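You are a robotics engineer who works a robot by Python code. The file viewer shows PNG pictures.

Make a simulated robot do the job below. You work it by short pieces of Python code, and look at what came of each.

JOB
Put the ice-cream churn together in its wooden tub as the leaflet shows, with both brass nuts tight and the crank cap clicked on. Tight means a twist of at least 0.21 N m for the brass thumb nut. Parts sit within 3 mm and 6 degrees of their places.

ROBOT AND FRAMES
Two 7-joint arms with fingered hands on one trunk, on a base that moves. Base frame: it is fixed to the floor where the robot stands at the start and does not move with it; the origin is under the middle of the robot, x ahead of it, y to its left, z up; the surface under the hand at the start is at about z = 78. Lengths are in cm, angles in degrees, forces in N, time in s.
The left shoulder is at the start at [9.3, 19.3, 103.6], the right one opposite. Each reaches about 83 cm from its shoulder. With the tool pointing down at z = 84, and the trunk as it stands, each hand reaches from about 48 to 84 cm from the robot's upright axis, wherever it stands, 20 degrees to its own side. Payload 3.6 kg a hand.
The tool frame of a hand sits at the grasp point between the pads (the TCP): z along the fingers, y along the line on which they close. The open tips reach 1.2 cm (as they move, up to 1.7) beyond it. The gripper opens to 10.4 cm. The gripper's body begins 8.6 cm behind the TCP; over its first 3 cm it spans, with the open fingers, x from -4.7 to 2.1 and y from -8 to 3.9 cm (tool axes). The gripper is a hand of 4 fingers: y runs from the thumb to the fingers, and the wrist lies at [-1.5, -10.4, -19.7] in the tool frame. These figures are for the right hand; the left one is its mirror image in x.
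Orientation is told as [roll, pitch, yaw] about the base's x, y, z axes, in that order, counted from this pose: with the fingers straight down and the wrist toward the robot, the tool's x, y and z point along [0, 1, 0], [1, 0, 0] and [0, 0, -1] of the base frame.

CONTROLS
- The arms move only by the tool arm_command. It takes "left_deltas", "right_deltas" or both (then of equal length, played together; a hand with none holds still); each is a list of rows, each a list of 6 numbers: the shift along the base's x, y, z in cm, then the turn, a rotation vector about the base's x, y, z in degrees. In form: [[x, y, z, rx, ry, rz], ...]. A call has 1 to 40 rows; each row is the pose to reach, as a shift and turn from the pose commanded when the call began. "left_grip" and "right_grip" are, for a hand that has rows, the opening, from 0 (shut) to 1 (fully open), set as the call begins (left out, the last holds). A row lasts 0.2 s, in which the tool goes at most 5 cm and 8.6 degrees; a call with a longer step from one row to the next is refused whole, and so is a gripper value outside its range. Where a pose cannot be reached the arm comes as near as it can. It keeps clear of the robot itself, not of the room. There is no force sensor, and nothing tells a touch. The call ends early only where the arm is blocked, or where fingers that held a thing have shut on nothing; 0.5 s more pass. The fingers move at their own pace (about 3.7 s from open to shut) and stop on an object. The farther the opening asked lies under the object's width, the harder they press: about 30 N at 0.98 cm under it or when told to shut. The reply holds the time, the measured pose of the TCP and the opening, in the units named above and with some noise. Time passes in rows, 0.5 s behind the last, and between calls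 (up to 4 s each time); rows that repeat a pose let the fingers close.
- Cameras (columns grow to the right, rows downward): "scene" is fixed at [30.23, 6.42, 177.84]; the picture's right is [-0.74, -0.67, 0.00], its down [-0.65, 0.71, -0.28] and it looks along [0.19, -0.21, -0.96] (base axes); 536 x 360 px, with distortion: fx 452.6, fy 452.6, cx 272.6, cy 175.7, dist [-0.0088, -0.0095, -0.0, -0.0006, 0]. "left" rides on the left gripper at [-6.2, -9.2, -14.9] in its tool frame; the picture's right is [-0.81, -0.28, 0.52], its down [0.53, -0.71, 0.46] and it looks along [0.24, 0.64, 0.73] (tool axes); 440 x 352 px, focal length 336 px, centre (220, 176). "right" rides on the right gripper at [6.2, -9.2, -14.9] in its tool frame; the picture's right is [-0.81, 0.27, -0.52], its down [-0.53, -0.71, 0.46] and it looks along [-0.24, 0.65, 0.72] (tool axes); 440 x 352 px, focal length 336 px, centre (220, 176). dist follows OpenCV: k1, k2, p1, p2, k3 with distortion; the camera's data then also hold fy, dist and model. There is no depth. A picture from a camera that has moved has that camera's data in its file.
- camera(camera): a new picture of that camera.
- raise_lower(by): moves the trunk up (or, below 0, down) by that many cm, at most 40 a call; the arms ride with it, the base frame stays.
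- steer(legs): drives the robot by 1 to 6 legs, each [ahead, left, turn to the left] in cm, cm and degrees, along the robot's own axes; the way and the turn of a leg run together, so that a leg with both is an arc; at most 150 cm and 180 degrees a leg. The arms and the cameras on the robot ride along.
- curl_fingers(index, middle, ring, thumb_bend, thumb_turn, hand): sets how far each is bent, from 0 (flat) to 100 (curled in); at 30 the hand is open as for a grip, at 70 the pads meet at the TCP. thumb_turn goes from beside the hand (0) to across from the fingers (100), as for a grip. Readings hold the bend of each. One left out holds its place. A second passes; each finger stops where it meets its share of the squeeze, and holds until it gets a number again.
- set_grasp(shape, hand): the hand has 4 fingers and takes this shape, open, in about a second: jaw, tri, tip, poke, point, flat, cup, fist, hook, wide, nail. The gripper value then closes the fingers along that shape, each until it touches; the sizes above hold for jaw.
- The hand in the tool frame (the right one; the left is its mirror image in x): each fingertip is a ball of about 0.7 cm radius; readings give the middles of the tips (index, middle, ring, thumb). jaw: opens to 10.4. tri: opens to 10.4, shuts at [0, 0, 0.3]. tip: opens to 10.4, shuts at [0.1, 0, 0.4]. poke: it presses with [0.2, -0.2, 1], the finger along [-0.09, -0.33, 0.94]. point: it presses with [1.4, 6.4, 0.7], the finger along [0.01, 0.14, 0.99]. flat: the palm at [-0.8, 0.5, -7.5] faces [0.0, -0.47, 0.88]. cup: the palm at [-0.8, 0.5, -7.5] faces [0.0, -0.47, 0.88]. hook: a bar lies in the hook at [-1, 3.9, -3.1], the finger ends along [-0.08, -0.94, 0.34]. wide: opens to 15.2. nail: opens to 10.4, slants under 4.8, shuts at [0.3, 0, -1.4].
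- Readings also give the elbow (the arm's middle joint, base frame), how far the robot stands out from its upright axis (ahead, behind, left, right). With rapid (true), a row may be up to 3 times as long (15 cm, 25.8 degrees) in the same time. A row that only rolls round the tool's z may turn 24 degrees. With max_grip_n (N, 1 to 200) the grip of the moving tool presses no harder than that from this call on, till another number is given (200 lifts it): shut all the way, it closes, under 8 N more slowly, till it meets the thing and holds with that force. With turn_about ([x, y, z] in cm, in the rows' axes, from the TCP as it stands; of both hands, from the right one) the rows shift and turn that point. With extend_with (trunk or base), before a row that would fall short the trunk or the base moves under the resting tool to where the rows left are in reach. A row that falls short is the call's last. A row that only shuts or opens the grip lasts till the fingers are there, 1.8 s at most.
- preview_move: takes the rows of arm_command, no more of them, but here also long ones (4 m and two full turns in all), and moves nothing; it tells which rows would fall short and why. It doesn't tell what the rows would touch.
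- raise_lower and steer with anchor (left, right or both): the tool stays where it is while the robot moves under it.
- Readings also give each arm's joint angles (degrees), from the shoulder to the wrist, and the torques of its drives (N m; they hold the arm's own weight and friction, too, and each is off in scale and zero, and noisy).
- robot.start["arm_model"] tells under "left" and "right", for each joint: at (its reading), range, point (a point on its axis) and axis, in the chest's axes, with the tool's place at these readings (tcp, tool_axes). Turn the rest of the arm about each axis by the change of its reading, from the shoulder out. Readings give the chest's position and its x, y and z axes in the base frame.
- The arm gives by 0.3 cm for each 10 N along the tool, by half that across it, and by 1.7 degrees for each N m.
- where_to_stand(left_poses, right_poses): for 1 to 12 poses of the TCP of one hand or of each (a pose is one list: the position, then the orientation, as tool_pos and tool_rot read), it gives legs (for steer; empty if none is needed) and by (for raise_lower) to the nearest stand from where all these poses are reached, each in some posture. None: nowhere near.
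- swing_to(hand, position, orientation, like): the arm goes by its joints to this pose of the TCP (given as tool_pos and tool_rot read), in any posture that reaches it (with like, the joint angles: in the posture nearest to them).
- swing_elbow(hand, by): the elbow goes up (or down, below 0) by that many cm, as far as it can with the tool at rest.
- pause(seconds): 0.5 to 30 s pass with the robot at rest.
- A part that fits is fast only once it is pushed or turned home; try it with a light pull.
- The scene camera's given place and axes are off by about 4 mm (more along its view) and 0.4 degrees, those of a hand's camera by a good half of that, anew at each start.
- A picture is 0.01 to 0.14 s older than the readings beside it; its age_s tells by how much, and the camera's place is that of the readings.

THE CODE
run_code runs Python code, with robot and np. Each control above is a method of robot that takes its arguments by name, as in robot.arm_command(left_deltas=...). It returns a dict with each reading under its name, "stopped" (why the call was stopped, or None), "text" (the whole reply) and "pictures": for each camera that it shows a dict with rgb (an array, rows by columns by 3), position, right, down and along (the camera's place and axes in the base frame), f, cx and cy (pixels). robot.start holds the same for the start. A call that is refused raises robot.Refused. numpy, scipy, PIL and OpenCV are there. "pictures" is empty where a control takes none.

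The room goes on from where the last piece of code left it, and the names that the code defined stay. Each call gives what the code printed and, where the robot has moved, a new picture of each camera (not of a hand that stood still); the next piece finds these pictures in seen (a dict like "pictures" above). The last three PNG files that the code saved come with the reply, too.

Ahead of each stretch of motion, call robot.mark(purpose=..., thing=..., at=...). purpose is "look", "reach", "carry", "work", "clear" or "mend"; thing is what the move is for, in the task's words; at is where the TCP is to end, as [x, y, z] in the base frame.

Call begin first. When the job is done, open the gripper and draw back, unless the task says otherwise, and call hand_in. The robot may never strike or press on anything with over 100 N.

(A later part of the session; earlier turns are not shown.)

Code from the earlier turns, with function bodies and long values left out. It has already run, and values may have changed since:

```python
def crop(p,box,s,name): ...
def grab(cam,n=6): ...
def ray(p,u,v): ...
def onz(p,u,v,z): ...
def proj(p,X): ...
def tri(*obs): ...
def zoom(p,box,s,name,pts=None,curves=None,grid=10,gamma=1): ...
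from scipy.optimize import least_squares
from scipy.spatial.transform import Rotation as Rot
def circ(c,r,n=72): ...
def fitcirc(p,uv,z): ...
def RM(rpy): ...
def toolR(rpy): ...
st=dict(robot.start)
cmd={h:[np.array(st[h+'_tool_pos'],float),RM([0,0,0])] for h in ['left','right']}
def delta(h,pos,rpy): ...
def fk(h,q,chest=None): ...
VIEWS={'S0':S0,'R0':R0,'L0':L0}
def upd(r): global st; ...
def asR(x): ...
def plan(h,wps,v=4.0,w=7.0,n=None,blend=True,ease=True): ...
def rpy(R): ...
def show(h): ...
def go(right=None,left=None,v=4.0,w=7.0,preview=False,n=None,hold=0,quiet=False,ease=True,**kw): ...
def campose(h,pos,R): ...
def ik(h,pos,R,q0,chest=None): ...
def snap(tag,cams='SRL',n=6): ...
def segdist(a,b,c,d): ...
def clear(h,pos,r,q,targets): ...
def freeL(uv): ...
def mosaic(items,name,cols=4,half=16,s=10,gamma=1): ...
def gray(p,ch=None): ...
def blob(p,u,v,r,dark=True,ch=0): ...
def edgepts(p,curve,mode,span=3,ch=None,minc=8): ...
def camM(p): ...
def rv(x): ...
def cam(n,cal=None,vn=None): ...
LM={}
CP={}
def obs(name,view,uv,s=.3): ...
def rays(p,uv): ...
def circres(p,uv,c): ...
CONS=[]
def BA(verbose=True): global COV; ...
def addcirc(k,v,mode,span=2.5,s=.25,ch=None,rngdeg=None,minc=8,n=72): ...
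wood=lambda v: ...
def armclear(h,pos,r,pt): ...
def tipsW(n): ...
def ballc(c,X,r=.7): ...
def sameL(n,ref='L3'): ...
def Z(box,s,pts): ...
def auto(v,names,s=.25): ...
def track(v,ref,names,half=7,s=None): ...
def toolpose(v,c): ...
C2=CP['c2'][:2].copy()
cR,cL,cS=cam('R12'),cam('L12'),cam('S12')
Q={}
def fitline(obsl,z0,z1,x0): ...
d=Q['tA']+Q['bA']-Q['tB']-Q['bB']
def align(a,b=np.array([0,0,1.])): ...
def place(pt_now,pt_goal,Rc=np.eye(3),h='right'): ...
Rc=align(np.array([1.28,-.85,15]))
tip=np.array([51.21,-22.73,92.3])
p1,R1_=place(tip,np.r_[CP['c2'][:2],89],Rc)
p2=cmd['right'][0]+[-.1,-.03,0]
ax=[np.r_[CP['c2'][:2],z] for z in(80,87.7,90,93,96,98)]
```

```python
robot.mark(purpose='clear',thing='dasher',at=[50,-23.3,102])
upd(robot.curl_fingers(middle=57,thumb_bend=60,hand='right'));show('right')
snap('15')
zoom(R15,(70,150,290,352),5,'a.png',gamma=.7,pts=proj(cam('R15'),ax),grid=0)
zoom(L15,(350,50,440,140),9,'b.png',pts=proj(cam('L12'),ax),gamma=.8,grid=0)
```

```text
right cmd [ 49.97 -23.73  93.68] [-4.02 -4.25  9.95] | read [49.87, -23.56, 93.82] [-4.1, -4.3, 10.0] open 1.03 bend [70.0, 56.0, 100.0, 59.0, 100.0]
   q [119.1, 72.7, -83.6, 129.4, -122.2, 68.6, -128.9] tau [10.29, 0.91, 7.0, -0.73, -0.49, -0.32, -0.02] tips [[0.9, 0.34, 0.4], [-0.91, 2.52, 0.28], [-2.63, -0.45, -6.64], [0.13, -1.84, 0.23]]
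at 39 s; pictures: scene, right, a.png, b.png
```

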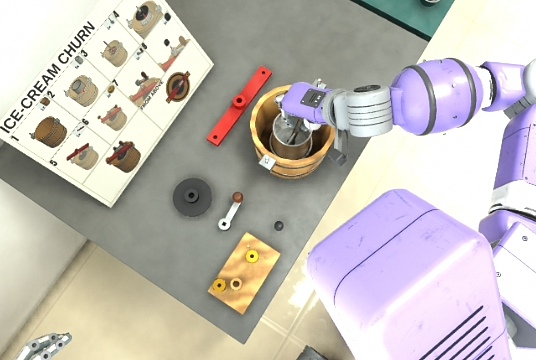

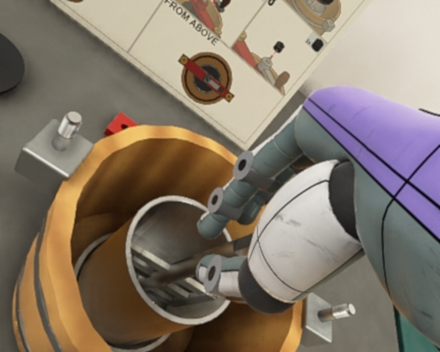

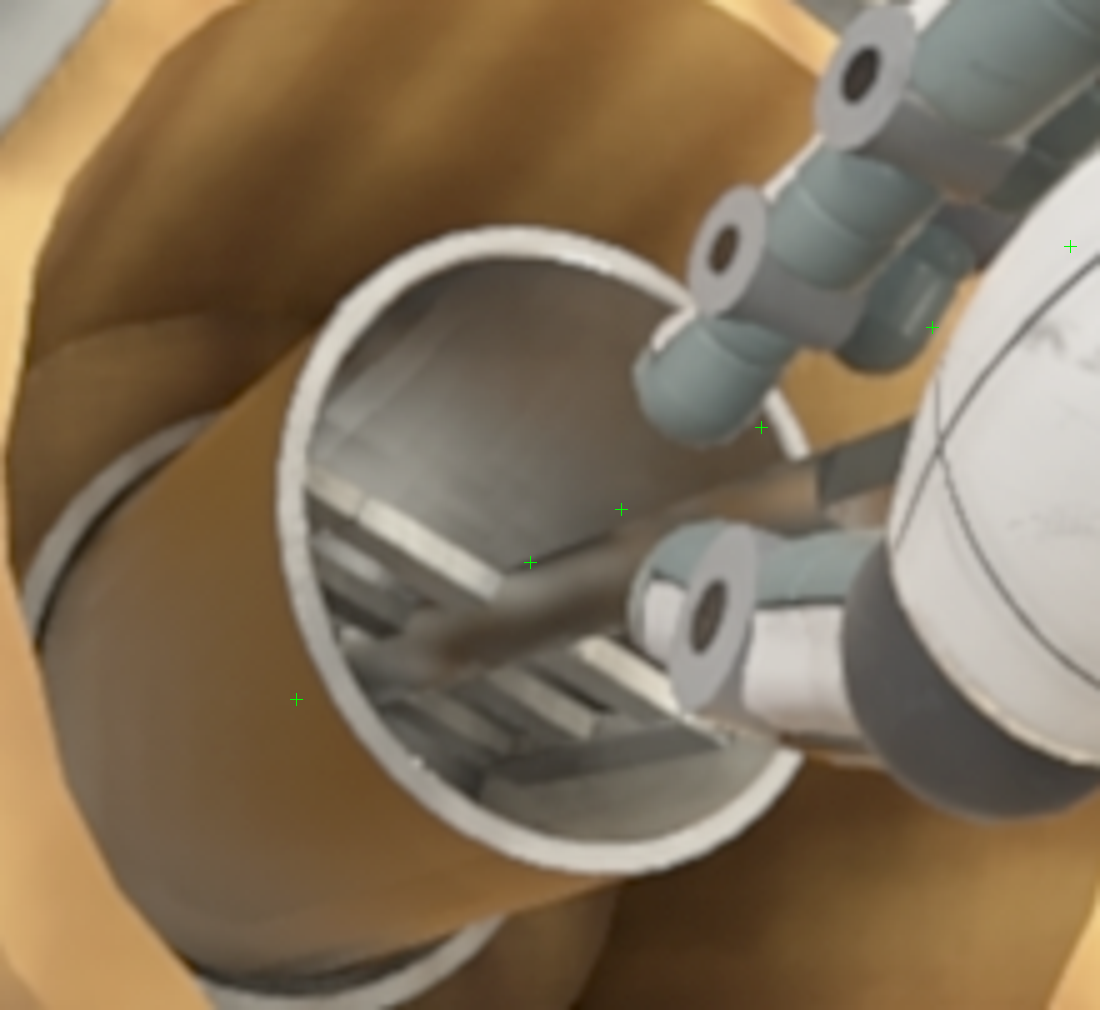

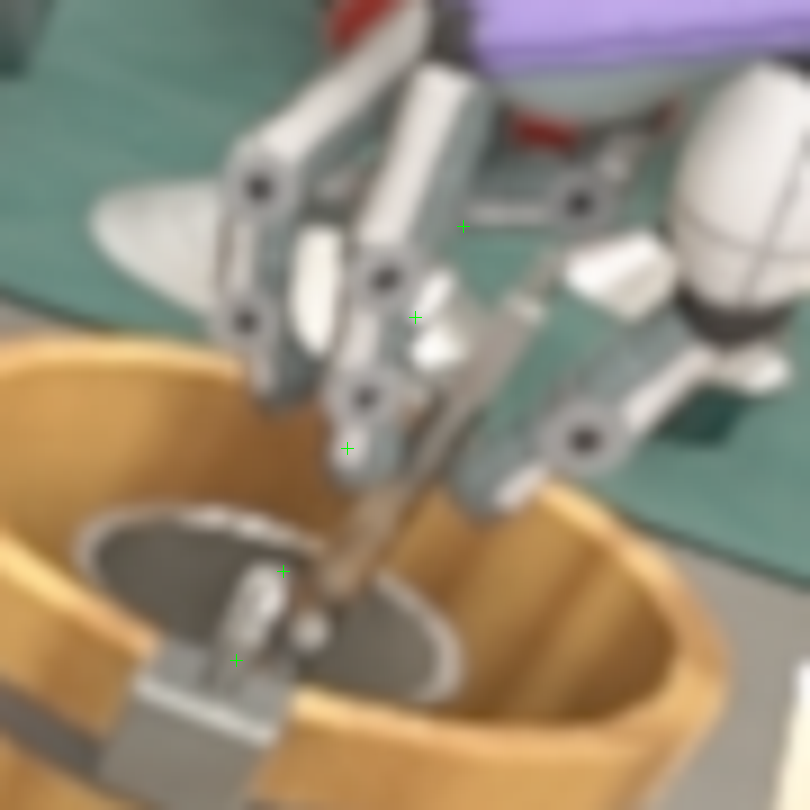

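```python
LD=LM['lid'].copy()
CP['lidd']=np.r_[LD[:2],79.2,4.4];CP['knob']=np.r_[LD,1.5]
for v in['R2','R3','S1']: addcirc('lidd',v,'up',3,minc=3,rngdeg=[(-70,60)])
addcirc('lidd','L6','up',3,minc=3,rngdeg=[(-150,20)]);addcirc('lidd','R8','up',3,minc=3,rngdeg=[(-60,40)])
CONS.append(lambda l,c:(c['lidd'][:2]-l['lid'][:2])/.02)
BA(['lidd','lid'])
p=cmd['right'][0]
go([(p+[-.1,0,.1],None)],right_grip=.5,quiet=True)
robot.mark(purpose='reach',thing='can lid',at=[59,.5,80.4])
go([(p+[-.8,0,7.5],None),([53,-12,100],[0,0,10]),(LD+[-.6,-1.5,10],None),(LD+[0,0,5],None)],v=3.3)
snap('16')
zoom(R16,(70,170,290,352),5,'a.png',gamma=.6,curves=[proj(cam('R16'),circ(CP[k][:3],CP[k][3])) for k in('lidd','knob')],grid=0)
zoom(L16,(350,50,440,140),9,'b.png',pts=proj(cam('L12'),ax),gamma=.8)
zoom(S16,(265,95,325,160),14,'c.png',pts=proj(cam('S13'),ax),grid=5)
```

```text
cost 125.9 n 1254
S [-0.06  0.02 -0.   -0.03  0.43 -0.13] +- [0.21 0.22 0.15 0.12 0.12 0.08]
R [ 0.3   0.13  0.15 -0.02  0.01 -0.12] +- [0.1  0.11 0.12 0.1  0.09 0.08]
L [-0.23  0.02 -0.21 -0.23 -0.07  0.06] +- [0.12 0.12 0.12 0.1  0.11 0.1 ]
lid [59.03  0.52 80.55] +- [0.12 0.11 0.13] {'S1': [-0.0, 0.1], 'R2': [0.1, 0.0], 'R3': [0.1, 0.0], 'L6': [0.0, 0.1], 'R8': [-0.0, -0.1], 'L8': [0.1, 0.1], 'L12': [-0.0, -0.0]}
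lidd [59.03  0.52 79.09  4.41] +- [0.12 0.11 0.13 0.03] {'R2': (26, 0.11), 'R3': (26, 0.08), 'S1': (28, 0.06), 'L6': (34, 0.06), 'R8': (20, 0.05)}
["right joints allow a turn about the tool's z of: [320.0, -20.0]"]
right cmd [59.04  0.53 85.56] [ 0.  0. 10.] | read [58.97, 0.47, 85.42] [-0.2, -0.2, 9.9] open 5.03 bend [50.0, 50.0, 95.0, 52.0, 100.0]
   q [114.6, 23.8, -91.6, 95.9, -131.9, 70.8, -110.3] tau [15.84, 0.5, 7.72, 0.11, -0.69, -0.24, 0.07] tips [[0.88, 3.29, 0.36], [-0.92, 3.3, 0.41], [-2.5, -0.67, -5.5], [0.04, -3.43, 0.37]]
["right joints allow a turn about the tool's z of: [110.0, -40.0]"]
at 43 s; pictures: scene, right, a.png, b.png, c.png
```

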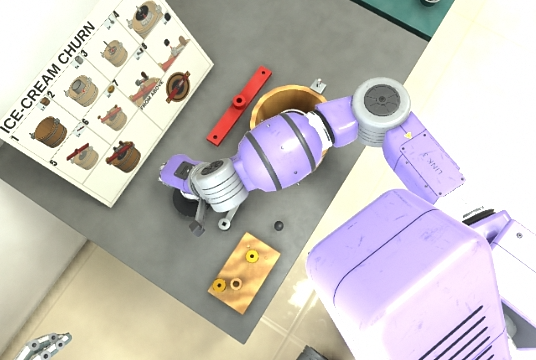

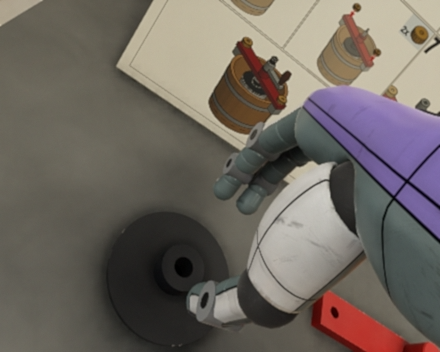

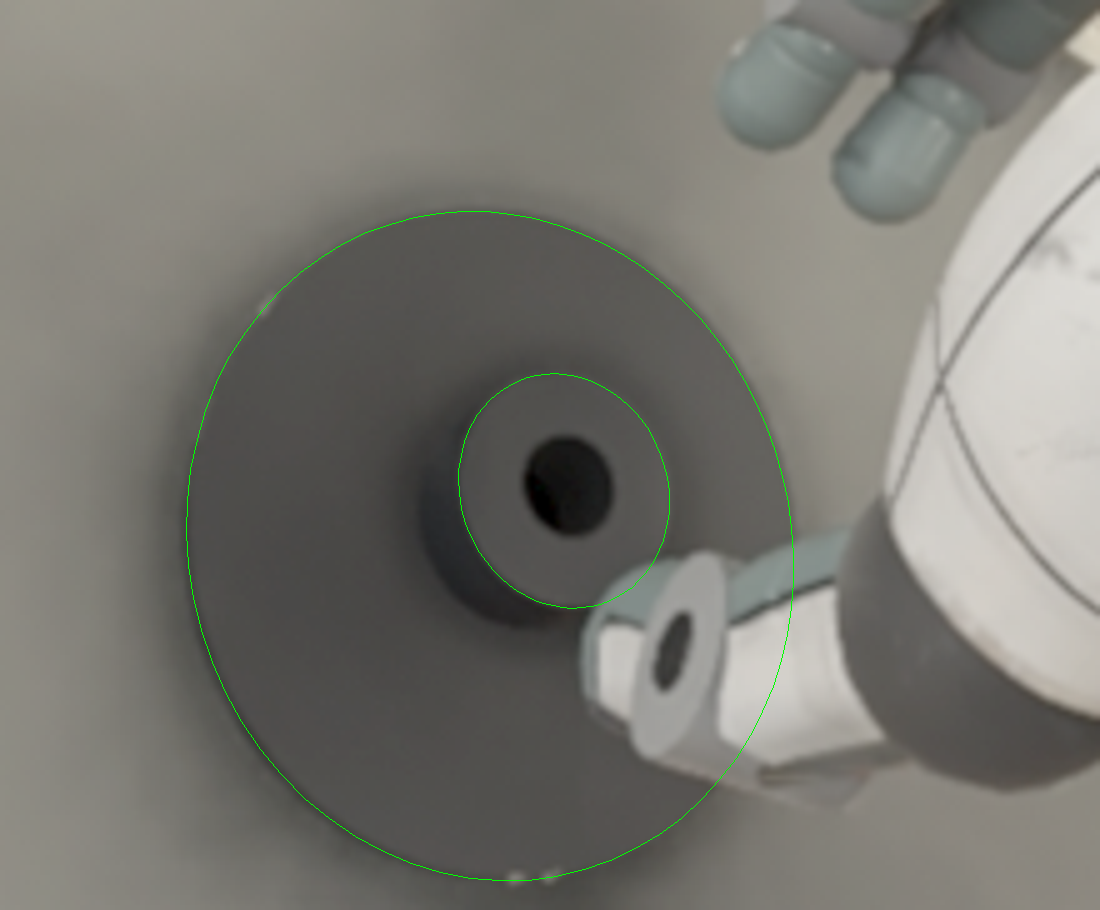

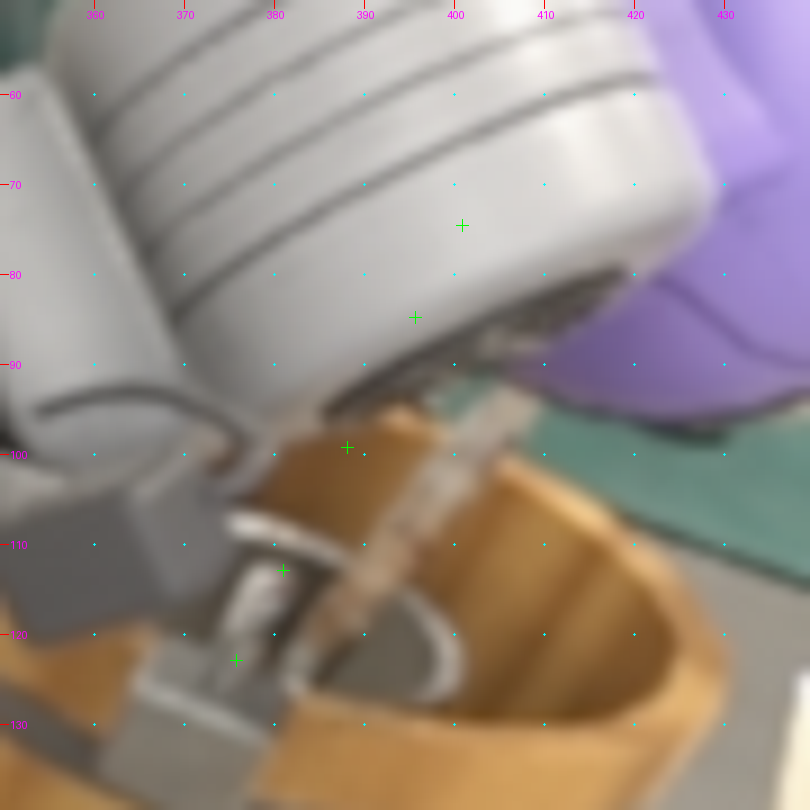

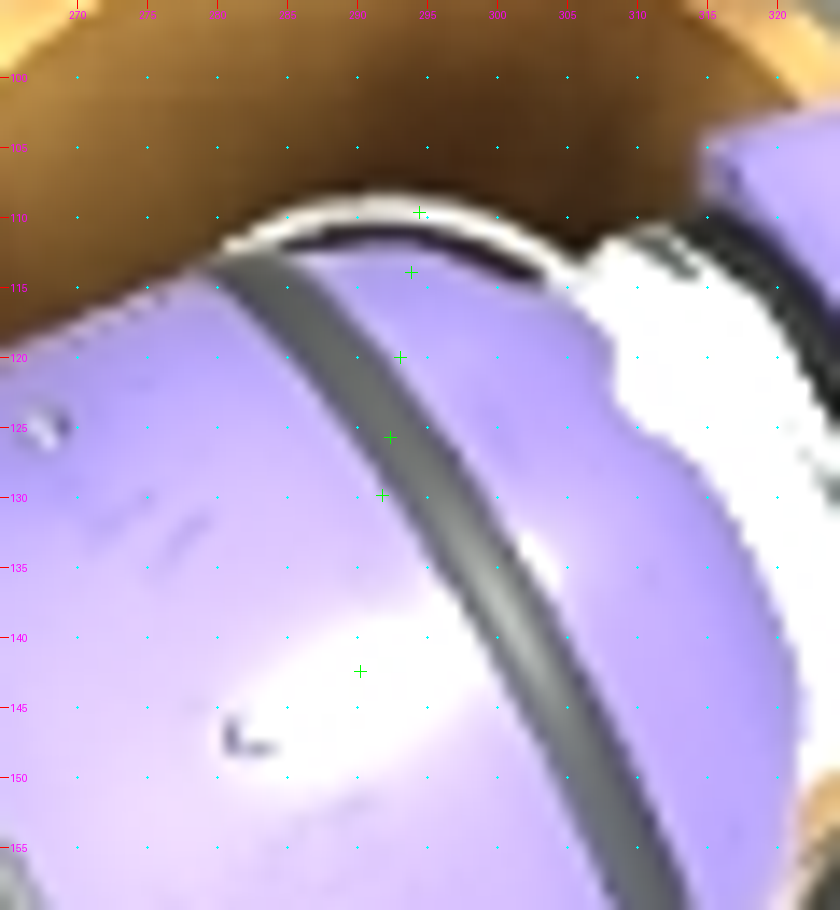

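```python
print(st['right_elbow'])
for pt in([47.5,-24,97.4],[49.5,-13.9,94]):
    print(armclear('right',cmd['right'][0],[0,0,10],pt),armclear('right',LD,[0,0,10],pt),sep='\n')
zoom(L16,(220,0,440,260),4,'b.png',grid=0)
```

```text
[37.38, -29.16, 107.19]
(np.float64(11.7), array([ 37.46, -29.22, 107.4 ]), array([ 114.86,   24.08,  -91.33,   95.97, -131.21,   70.77, -110.79]), np.float64(0.0))
(np.float64(9.5), array([ 37.16, -28.78, 104.81]), array([ 110.1 ,   23.23,  -93.96,   93.31, -136.56,   66.65, -108.92]), np.float64(0.0))
(np.float64(12.9), array([ 37.46, -29.22, 107.4 ]), array([ 114.86,   24.08,  -91.33,   95.97, -131.21,   70.77, -110.79]), np.float64(0.0))
(np.float64(9.3), array([ 37.16, -28.78, 104.81]), array([ 110.1 ,   23.23,  -93.96,   93.31, -136.56,   66.65, -108.92]), np.float64(0.0))
at 43 s; pictures: b.png
```

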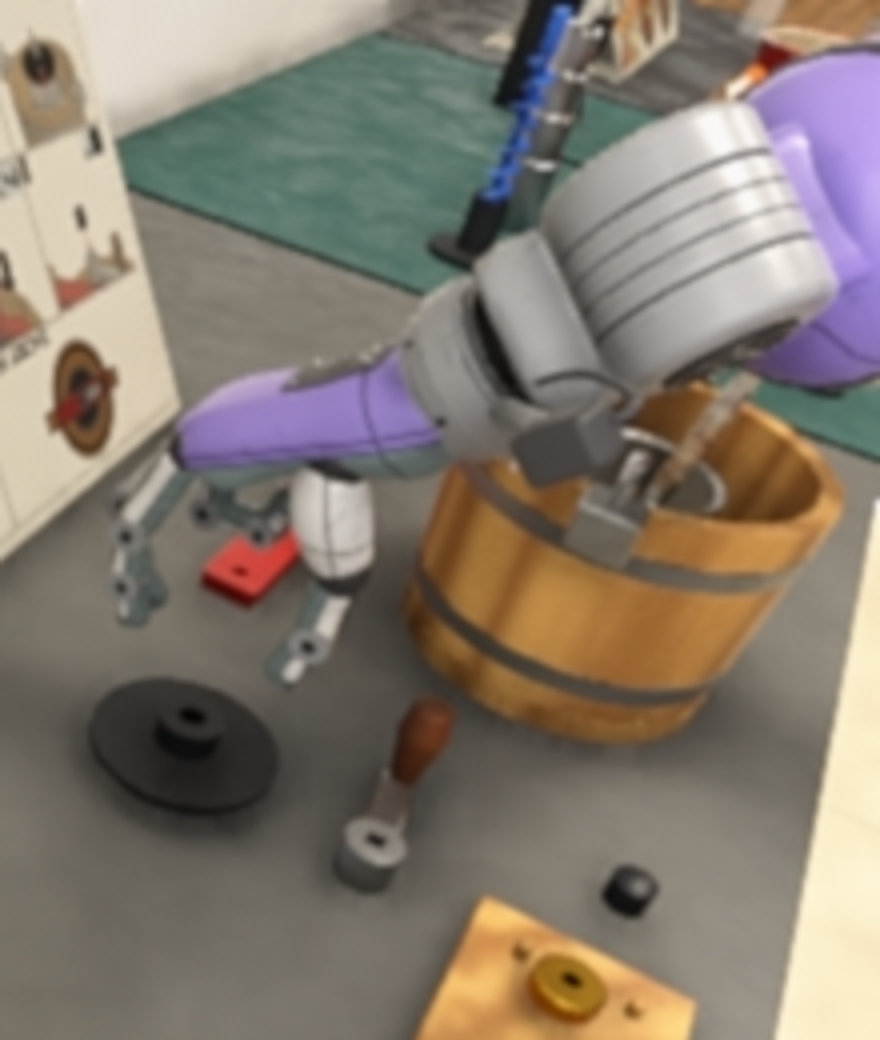

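```python
auto('R16',['lid','hL'],s=.3);BA(['lid'])
LD=LM['lid'].copy()
print([armclear('right',LD,[0,0,-8],pt)[0] for pt in([47.5,-24,97.4],[49.5,-13.9,94])])
err=cam('R16')['tool'][0]-cmd['right'][0];print(err)
g=np.r_[LD[:2],80.3]-err
go([(g,[0,0,-8])],v=1.5,w=6,right_grip=.42)
go([(None,None)],right_grip=0.0,max_grip_n=14)
snap('17')
zoom(R17,(90,130,330,352),4,'a.png',gamma=.6,curves=[proj(cam('R17'),circ(CP[k][:3],CP[k][3])) for k in('lidd','knob')],grid=0)
zoom(L17,(220,60,440,240),5,'b.png',grid=0,curves=[proj(cam('L12'),circ(CP[k][:3],CP[k][3])) for k in('lidd',)])
```

```text
R16 lid [ 0.28 -0.39]; R16 hL [ 0.66 -0.22]; 
cost 126.7 n 1264
S [-0.05  0.01 -0.   -0.03  0.42 -0.13] +- [0.21 0.22 0.15 0.12 0.12 0.08]
R [ 0.29  0.13  0.14  0.    0.01 -0.11] +- [0.1  0.11 0.11 0.09 0.08 0.07]
L [-0.23  0.02 -0.21 -0.2  -0.06  0.08] +- [0.12 0.12 0.11 0.1  0.11 0.1 ]
lid [59.04  0.52 80.58] +- [0.12 0.1  0.12] {'S1': [-0.1, 0.1], 'R2': [0.1, 0.0], 'R3': [0.1, 0.0], 'L6': [-0.0, 0.1], 'R8': [-0.0, -0.1], 'L8': [0.0, 0.1], 'L12': [-0.1, 0.0], 'R16': [0.0, 0.0]}
[np.float64(10.2), np.float64(10.2)]
[-0.05  0.01 -0.21]
right cmd [59.09  0.52 80.51] [ 0.  0. -8.] | read [58.94, 0.59, 80.24] [0.1, 0.0, -8.0] open 4.32 bend [53.0, 54.0, 95.0, 52.0, 100.0]
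   q [109.3, 18.0, -93.5, 90.8, -139.6, 79.3, -92.1] tau [15.75, 0.54, 7.08, 0.58, -0.73, 0.05, 0.02] tips [[0.94, 2.78, 0.48], [-0.87, 2.93, 0.41], [-2.53, -0.78, -5.55], [-0.05, -3.01, 0.25]]
["right joints allow a turn about the tool's z of: [90.0, -60.0]"]
right cmd [59.09  0.52 80.51] [ 0.  0. -8.] | read [58.95, 0.59, 80.26] [0.0, -0.2, -7.8] open 2.2 bend [64.0, 63.0, 99.0, 59.0, 100.0]
   q [109.3, 18.0, -93.6, 90.8, -139.6, 79.2, -92.1] tau [16.12, -0.54, 7.44, 0.38, -0.59, -0.01, -0.07] tips [[0.93, 1.43, 0.34], [-0.76, 1.64, 0.32], [-2.34, -0.78, -6.04], [-0.04, -2.15, 0.25]]
["right joints allow a turn about the tool's z of: [90.0, -60.0]"]
at 46 s; pictures: scene, right, a.png, b.png
```

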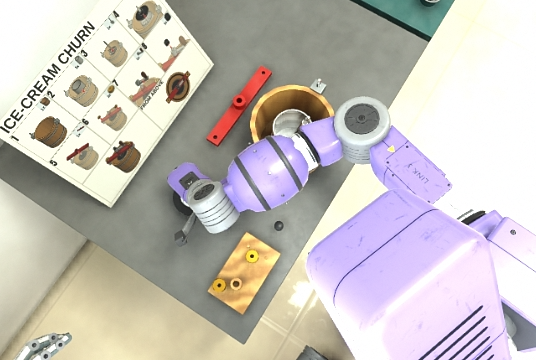

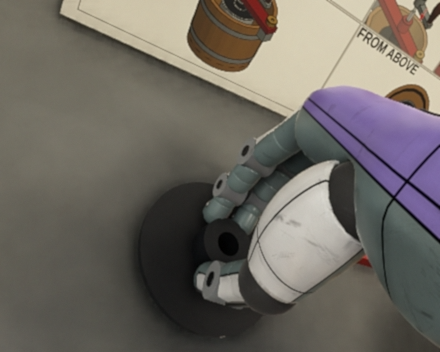

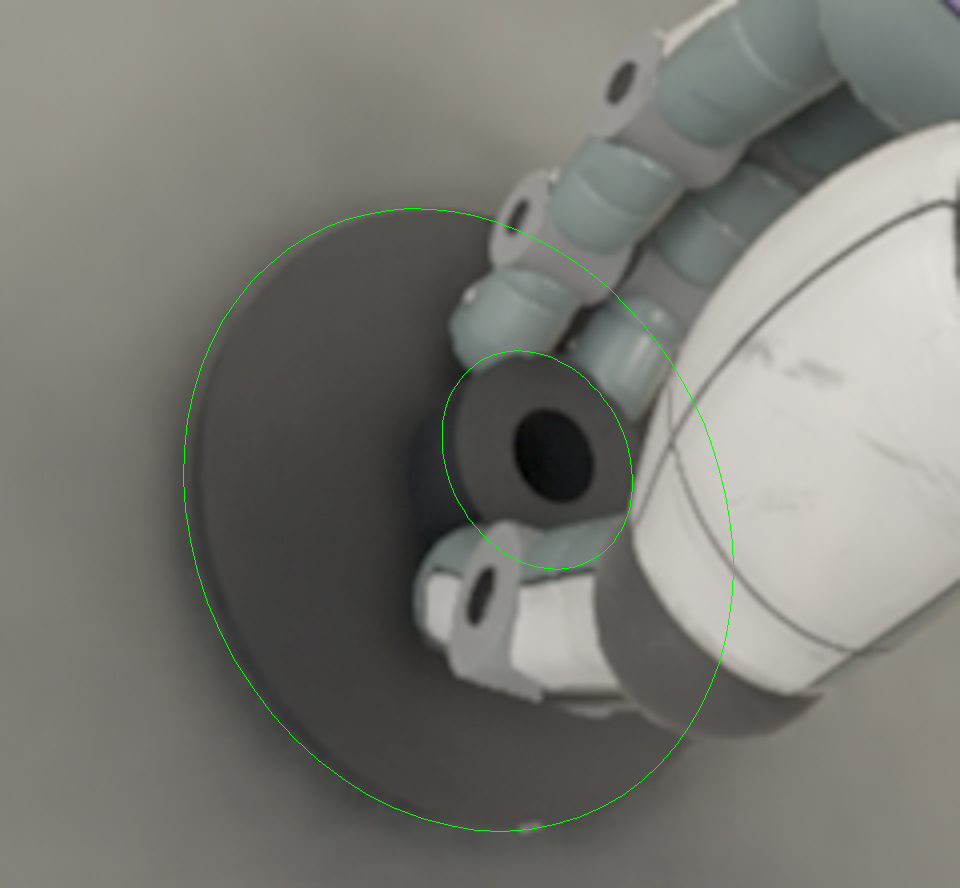

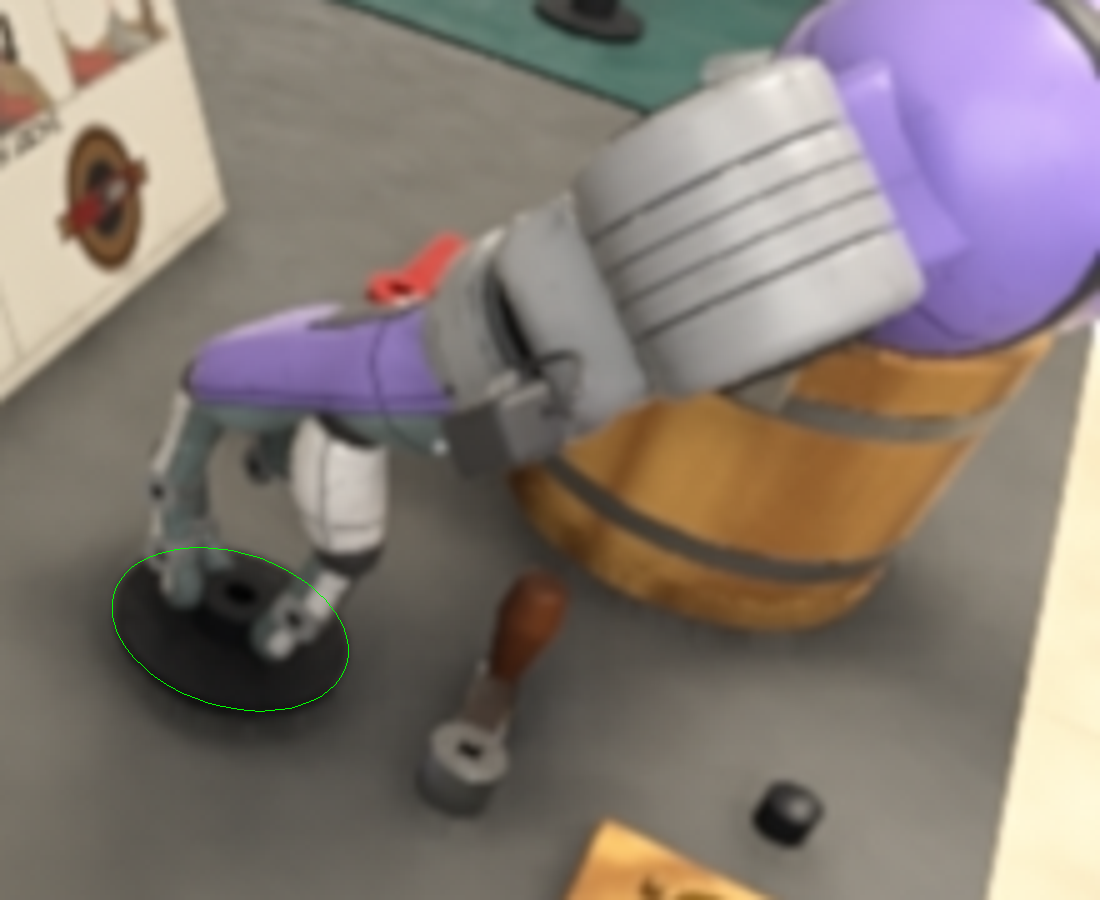

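```python
robot.mark(purpose='carry',thing='can lid',at=[51.2,-23.7,90.8])
wp=[(g+[0,0,8],None),([56,-6,100],None),([51,-17,104.5],None),([48.3,-24.5,103.5],[0,0,-5])]
r=go(wp,preview=True)
go(wp,v=3.3)
snap('18')
zoom(R18,(60,150,300,352),5,'a.png',gamma=.6)
zoom(L18,(370,30,440,135),11,'b.png',gamma=.8)
zoom(S18,(265,85,335,160),14,'c.png',grid=5,gamma=.7)
```

```text
14 rows: every row is in reach
right cmd [ 48.3 -24.5 103.5] [ 0.  0. -5.] | read [48.13, -24.37, 103.33] [-0.1, -0.1, -4.9] open 2.05 bend [64.0, 63.0, 100.0, 59.0, 100.0]
   q [128.4, 68.7, -72.3, 126.1, -106.9, 89.9, -120.1] tau [9.99, -0.9, 6.73, -1.48, -0.54, -0.35, -0.03] tips [[0.93, 1.43, 0.34], [-0.97, 1.61, 0.46], [-2.56, -0.45, -6.62], [-0.01, -2.04, 0.3]]
["right joints allow a turn about the tool's z of: [240.0, -40.0]"]
at 50 s; pictures: scene, right, a.png, b.png, c.png
```

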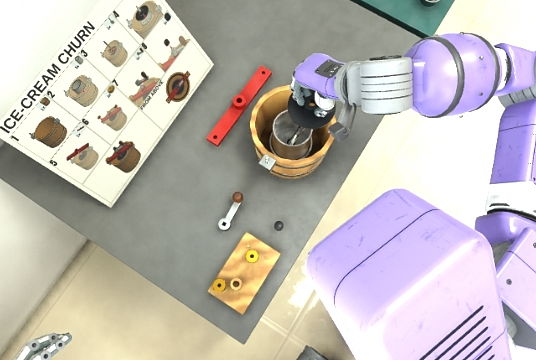

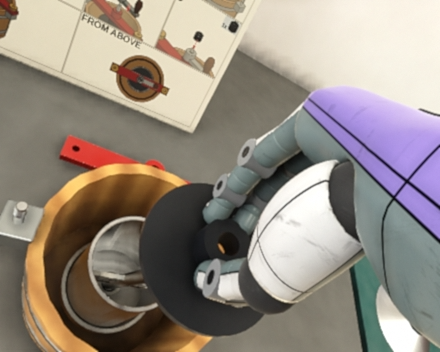

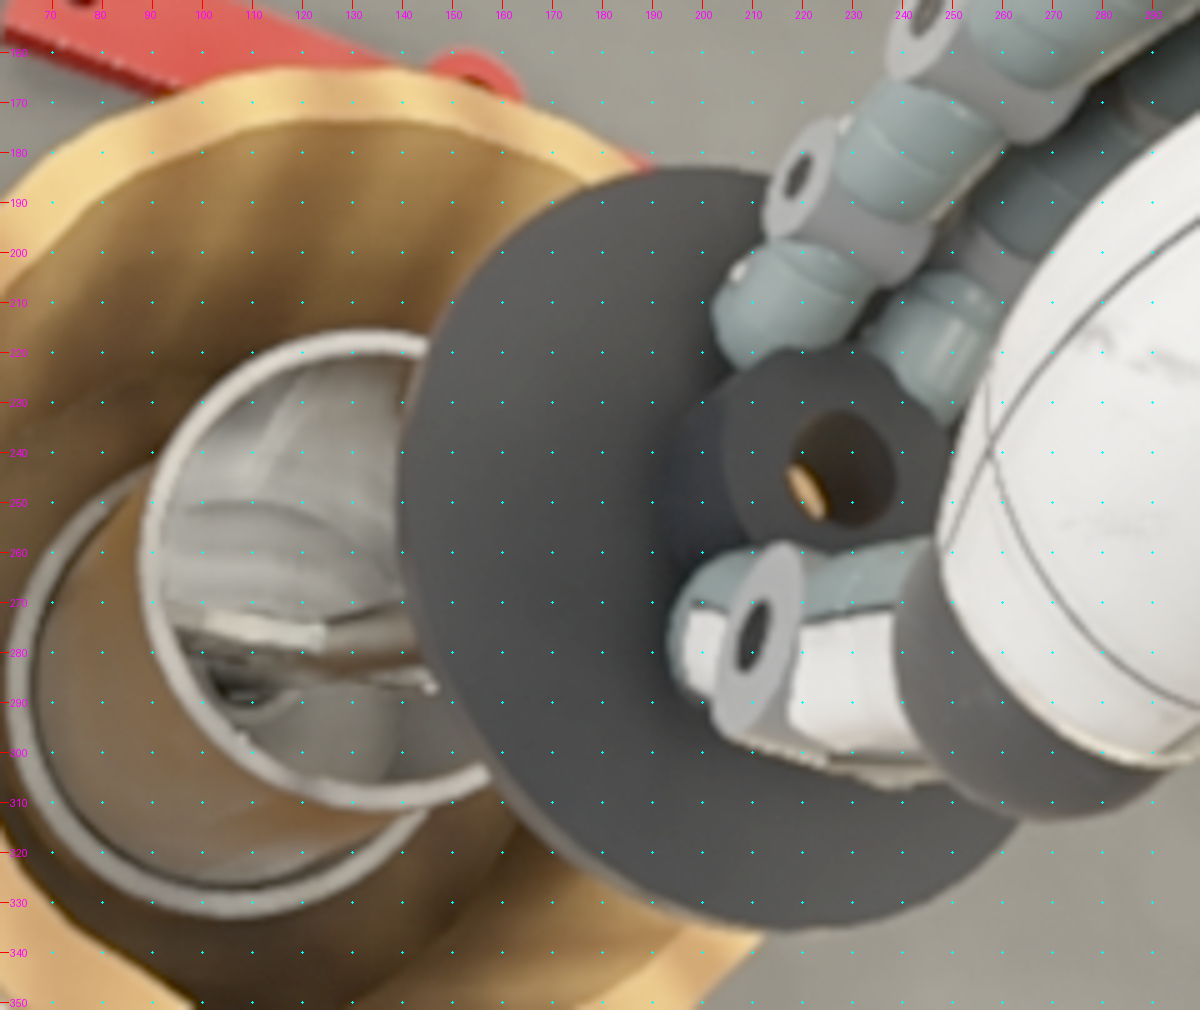

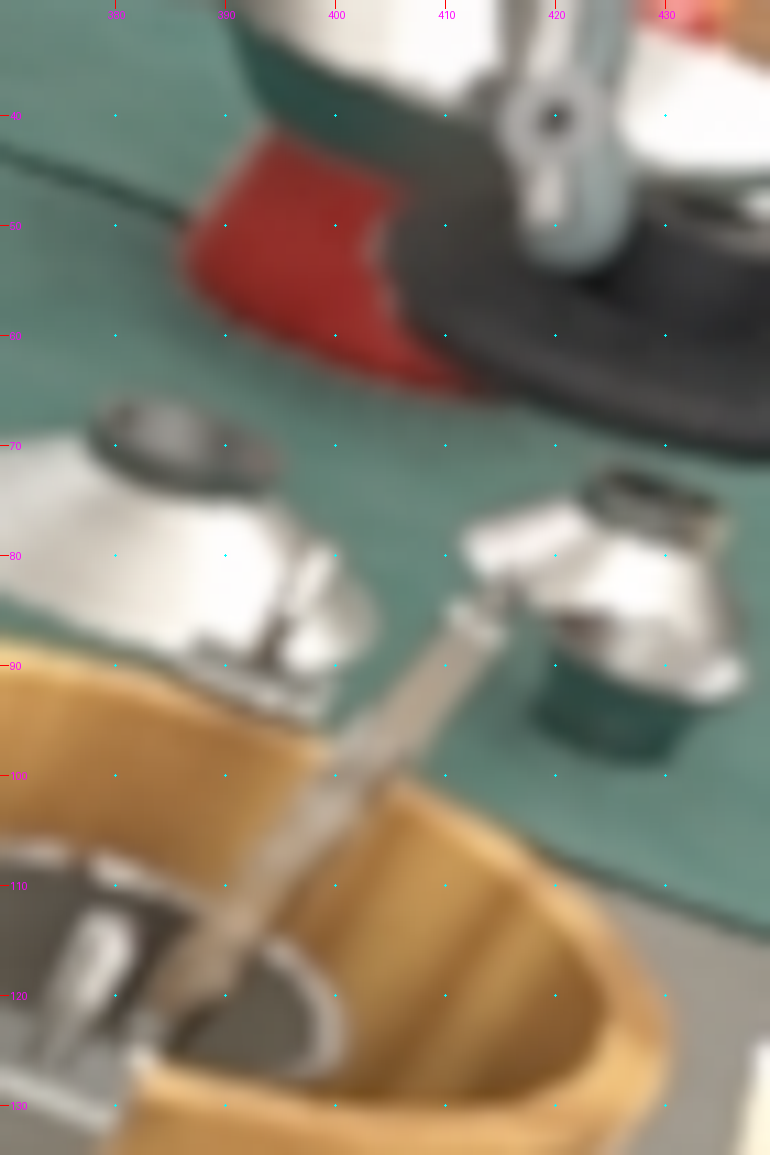

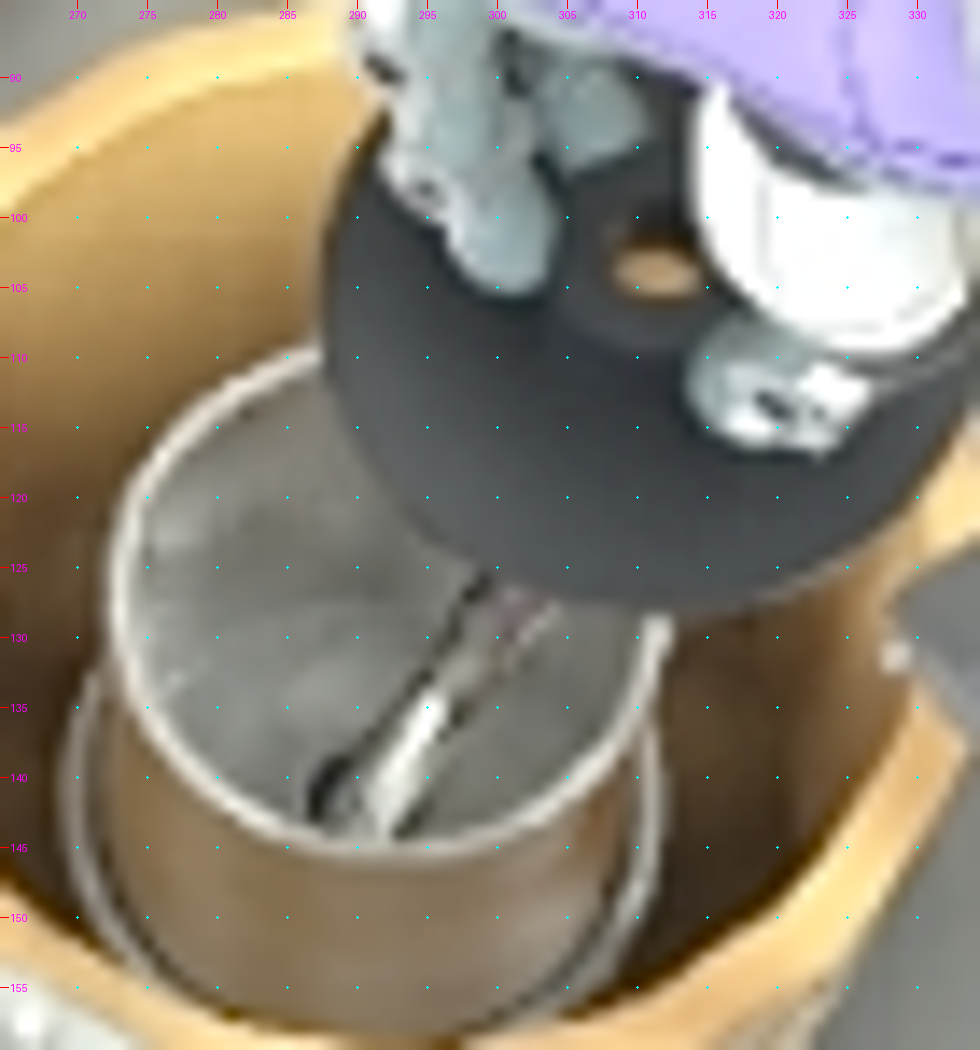

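```python
auto('R18',['hL']);track('L18','L12',['hL','boss','hub','nut2','b1','b3','b4','lugA','lfR'])
obs('studL','R18',blob(R18,*proj(cam('R18'),LM['studL']),7,dark=False),1.0)
addcirc('c2','R18','ridge',4,ch=2,rngdeg=[(30,190)])
BA(['c2','studL'])
cR,cL,cS=cam('R18'),cam('L18'),cam('S18')
A,Bq,res=fitline([(cR,[(140,277),(128,279)]),(cL,[(412.5,86.5),(405,96),(396.5,107),(388,118)]),(cS,[(300.7,128),(297.5,132.5)]),(cS,[proj(cS,np.r_[CP['c2'][:2]+[.1,0],80])])],80,97,C2);print(A,Bq,res)
def circ3(c,n,r,k=72):
    n=n/np.linalg.norm(n);a=np.cross([0,1.,0],n);a/=np.linalg.norm(a);b=np.cross(n,a);t=np.linspace(0,2*np.pi,k+1)[:,None];return c+r*(a*np.cos(t)+b*np.sin(t))
def curvedist(cv,pts):
    a=cv[:-1];d=cv[1:]-a;out=[]
    for p in np.atleast_2d(pts):
        t=np.clip(((p-a)*d).sum(1)/(d*d).sum(1),0,1);e=p-a-t[:,None]*d;k=(e*e).sum(1).argmin();out.append((e[k,0]*d[k,1]-e[k,1]*d[k,0])/np.linalg.norm(d[k]))
    return np.array(out)
def fitlid(vR,vS=None,x0=None):
    cR=cam(vR);x=np.r_[cR['tool'][0]+[0,0,.3],0,0,.62] if x0 is None else x0
    for it in range(3):
        n=np.r_[x[3:5],1];n/=np.linalg.norm(n)
        e1=edgepts(VIEWS[vR],proj(cR,circ3(x[:3]-1.46*n,n,4.41)),'up',6 if it==0 else 3,minc=4);e1=e1[((e1[:,0]<208)&(e1[:,1]<205))|((e1[:,0]>212)&(e1[:,1]>316))]
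        e2=edgepts(VIEWS[vR],proj(cR,circ3(x[:3],n,x[5],36)),'up',6 if it==0 else 3,minc=1.5);e2=e2[e2[:,0]>221]
        if vS:
            cS=cam(vS);e3=edgepts(VIEWS[vS],proj(cS,circ3(x[:3]-1.8*n,n,4.41)),'up',2,minc=4);c0=proj(cS,x[:3]-1.8*n);e3=e3[(e3[:,1]>c0[1]+3)&(e3[:,0]<c0[0]+15)]
        def f(x):
            n=np.r_[x[3:5],1];n/=np.linalg.norm(n)
            r=[curvedist(proj(cR,circ3(x[:3]-1.46*n,n,4.41)),e1),curvedist(proj(cR,circ3(x[:3],n,x[5])),e2),x[3:5]*20]
            if vS:r.append(2*curvedist(proj(cS,circ3(x[:3]-1.8*n,n,4.41)),e3))
            return np.concatenate(r)
        s=least_squares(f,x,loss='soft_l1',f_scale=.5);x=s.x
    print('lid',x,'tilt',np.degrees(x[3:5]),np.median(abs(s.fun)),'tool',cR['tool'][0]);return x
xl=fitlid('R18','S18');n=np.r_[xl[3:5],1]
u=(Bq-A)/np.linalg.norm(Bq-A);sp=[A+u*s for s in(0,8,10,12,14,16.7,17.7)];print(sp[-2:],u)
zoom(R18,(60,150,300,352),5,'a.png',gamma=.6,grid=0,pts=proj(cR,sp),curves=[proj(cR,circ3(xl[:3]-d*n,n,r)) for d,r in[(0,xl[5]),(0,1.5),(1.46,4.41),(1.8,xl[5])]])
zoom(L18,(370,30,440,135),11,'b.png',gamma=.8,grid=0,pts=proj(cL,sp),curves=[proj(cL,circ3(xl[:3]-d*n,n,r)) for d,r in[(1.46,4.41),(2.45,3.8)]])
```

```text
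R18 hL [-0.4   0.61]; 
hL [0.06 0.07]; boss [-0.02  0.15]; hub [-0.04  0.02]; nut2 [-0.   -0.01]; b1 [0.02 0.02]; b3 [-0.05 -0.  ]; b4 [-0.03  0.07]; lugA [-0.07  0.02]; lfR [-0.01  0.01]; 
cost 133.2 n 1330
S [-0.07  0.03  0.02 -0.05  0.42 -0.11] +- [0.21 0.21 0.14 0.12 0.12 0.08]
R [ 0.33  0.15  0.15 -0.01 -0.01 -0.09] +- [0.09 0.1  0.11 0.08 0.08 0.07]
L [-0.19  0.02 -0.22 -0.21 -0.05  0.09] +- [0.12 0.11 0.11 0.1  0.1  0.1 ]
studL [ 49.51 -13.85  93.96] +- [0.11 0.09 0.12] {'R0': [0.2, 0.1], 'R1': [-0.3, -0.2], 'L3': [0.5, -0.9], 'R6': [-0.1, 0.0], 'R8': [0.1, 0.1], 'R18': [0.1, -0.3]}
c2 [ 51.14 -23.61  89.18   4.05] +- [0.11 0.1  0.13 0.01] {'R8': (43, 0.12), 'L8': (45, 0.16), 'S9': (63, 0.22), 'R12': (21, 0.1), 'R18': (32, 0.12)}
[ 51.11 -23.24  80.  ] [ 48.45 -24.64  97.  ] [ 0.05 -0.04  0.14  0.15  0.02 -0.11 -0.29 -0.27  0.31]
lid [ 48.44 -24.81 103.46   0.01   0.     0.63] tilt [0.8  0.16] 0.21465416110420066 tool [ 48.21 -24.49 103.32]
[array([ 48.53, -24.59,  96.44]), array([ 48.38, -24.68,  97.43])] [-0.15 -0.08  0.98]
at 50 s; pictures: a.png, b.png
```

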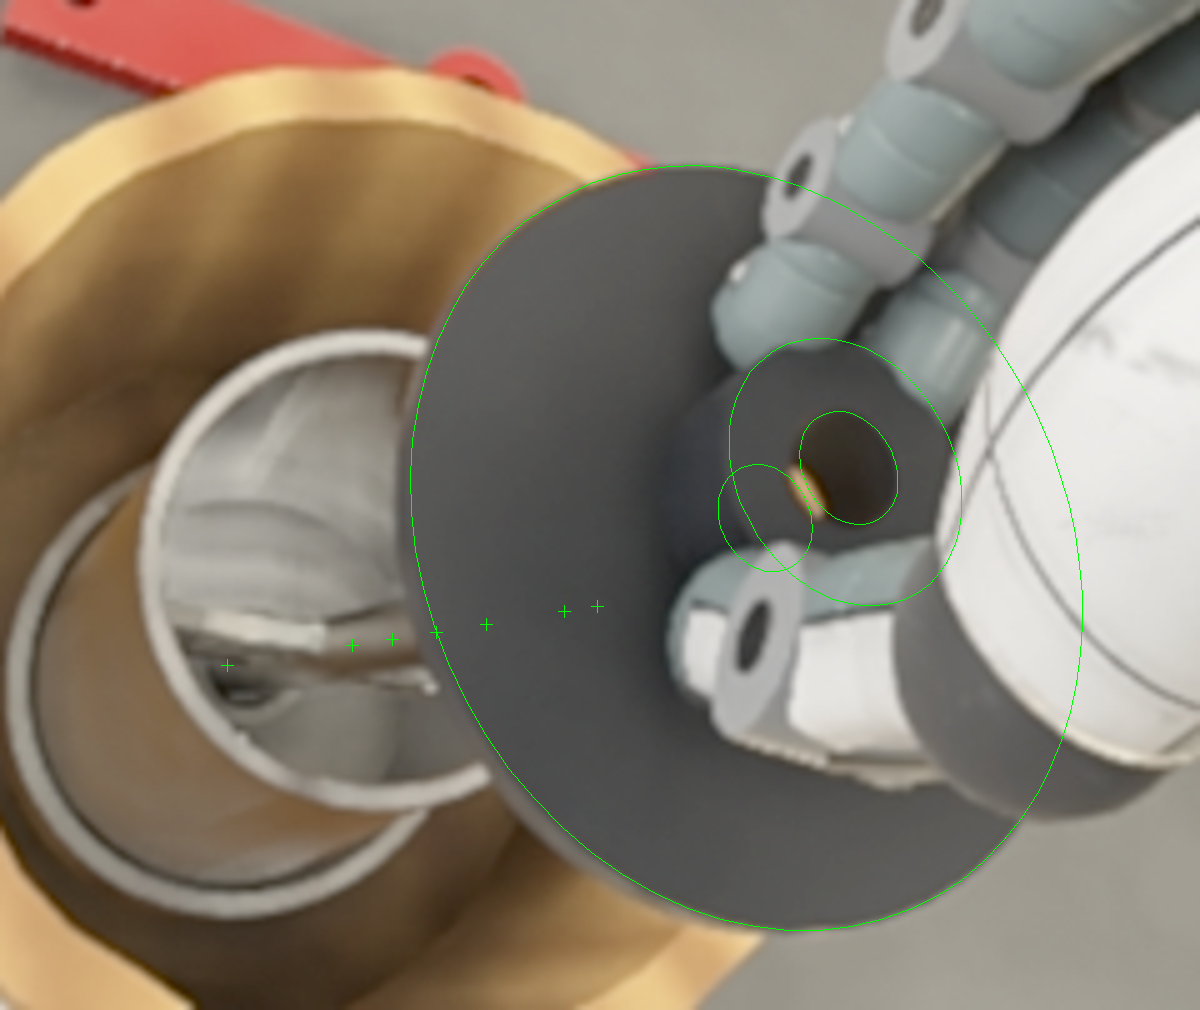

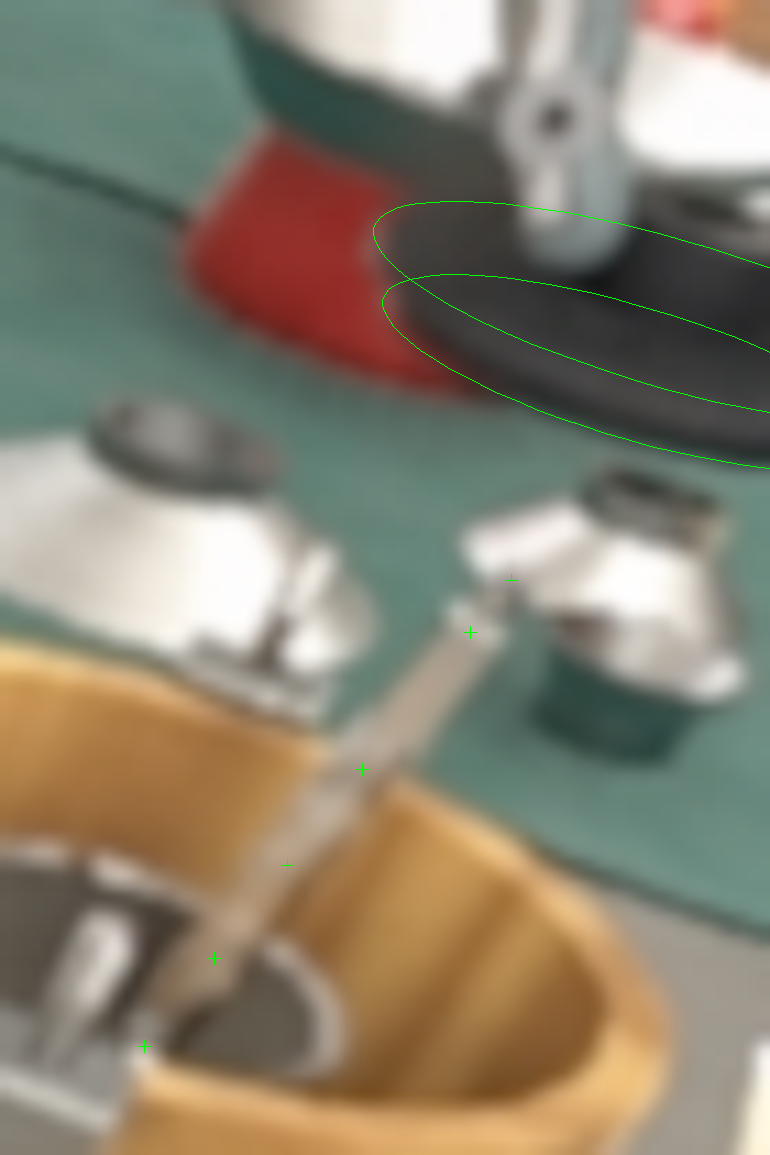

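```python
robot.mark(purpose='look',thing='dasher shaft tip',at=[50,-26.5,103])
Rc=align(np.r_[xl[3:5],1],np.array([-.13,-.04,.99])/np.linalg.norm([-.13,-.04,.99]))
go([([50.1,-26.7,103],Rc@cmd['right'][1])],v=1.5,w=4)
snap('19')
zoom(R19,(60,150,300,352),5,'a.png',gamma=.6,pts=proj(cam('R19'),sp))
zoom(L19,(370,30,440,135),11,'b.png',gamma=.8,pts=proj(cL,sp))
zoom(S19,(280,100,325,150),20,'c.png',grid=5,gamma=.7,pts=proj(cS,sp))
```

```text
right cmd [ 50.1 -26.7 103. ] [ 3.19 -8.03 -5.24] | read [50.07, -26.75, 102.94] [3.3, -8.1, -5.1] open 2.05 bend [64.0, 63.0, 100.0, 59.0, 100.0]
   q [124.3, 75.9, -72.0, 127.8, -113.3, 78.4, -121.5] tau [9.05, 0.04, 7.21, -0.81, -0.68, -0.48, 0.03] tips [[0.93, 1.43, 0.34], [-0.97, 1.61, 0.46], [-2.56, -0.45, -6.62], [-0.01, -2.04, 0.3]]
["right joints allow a turn about the tool's z of: [310.0, -30.0]"]
at 51 s; pictures: scene, right, a.png, b.png, c.png
```

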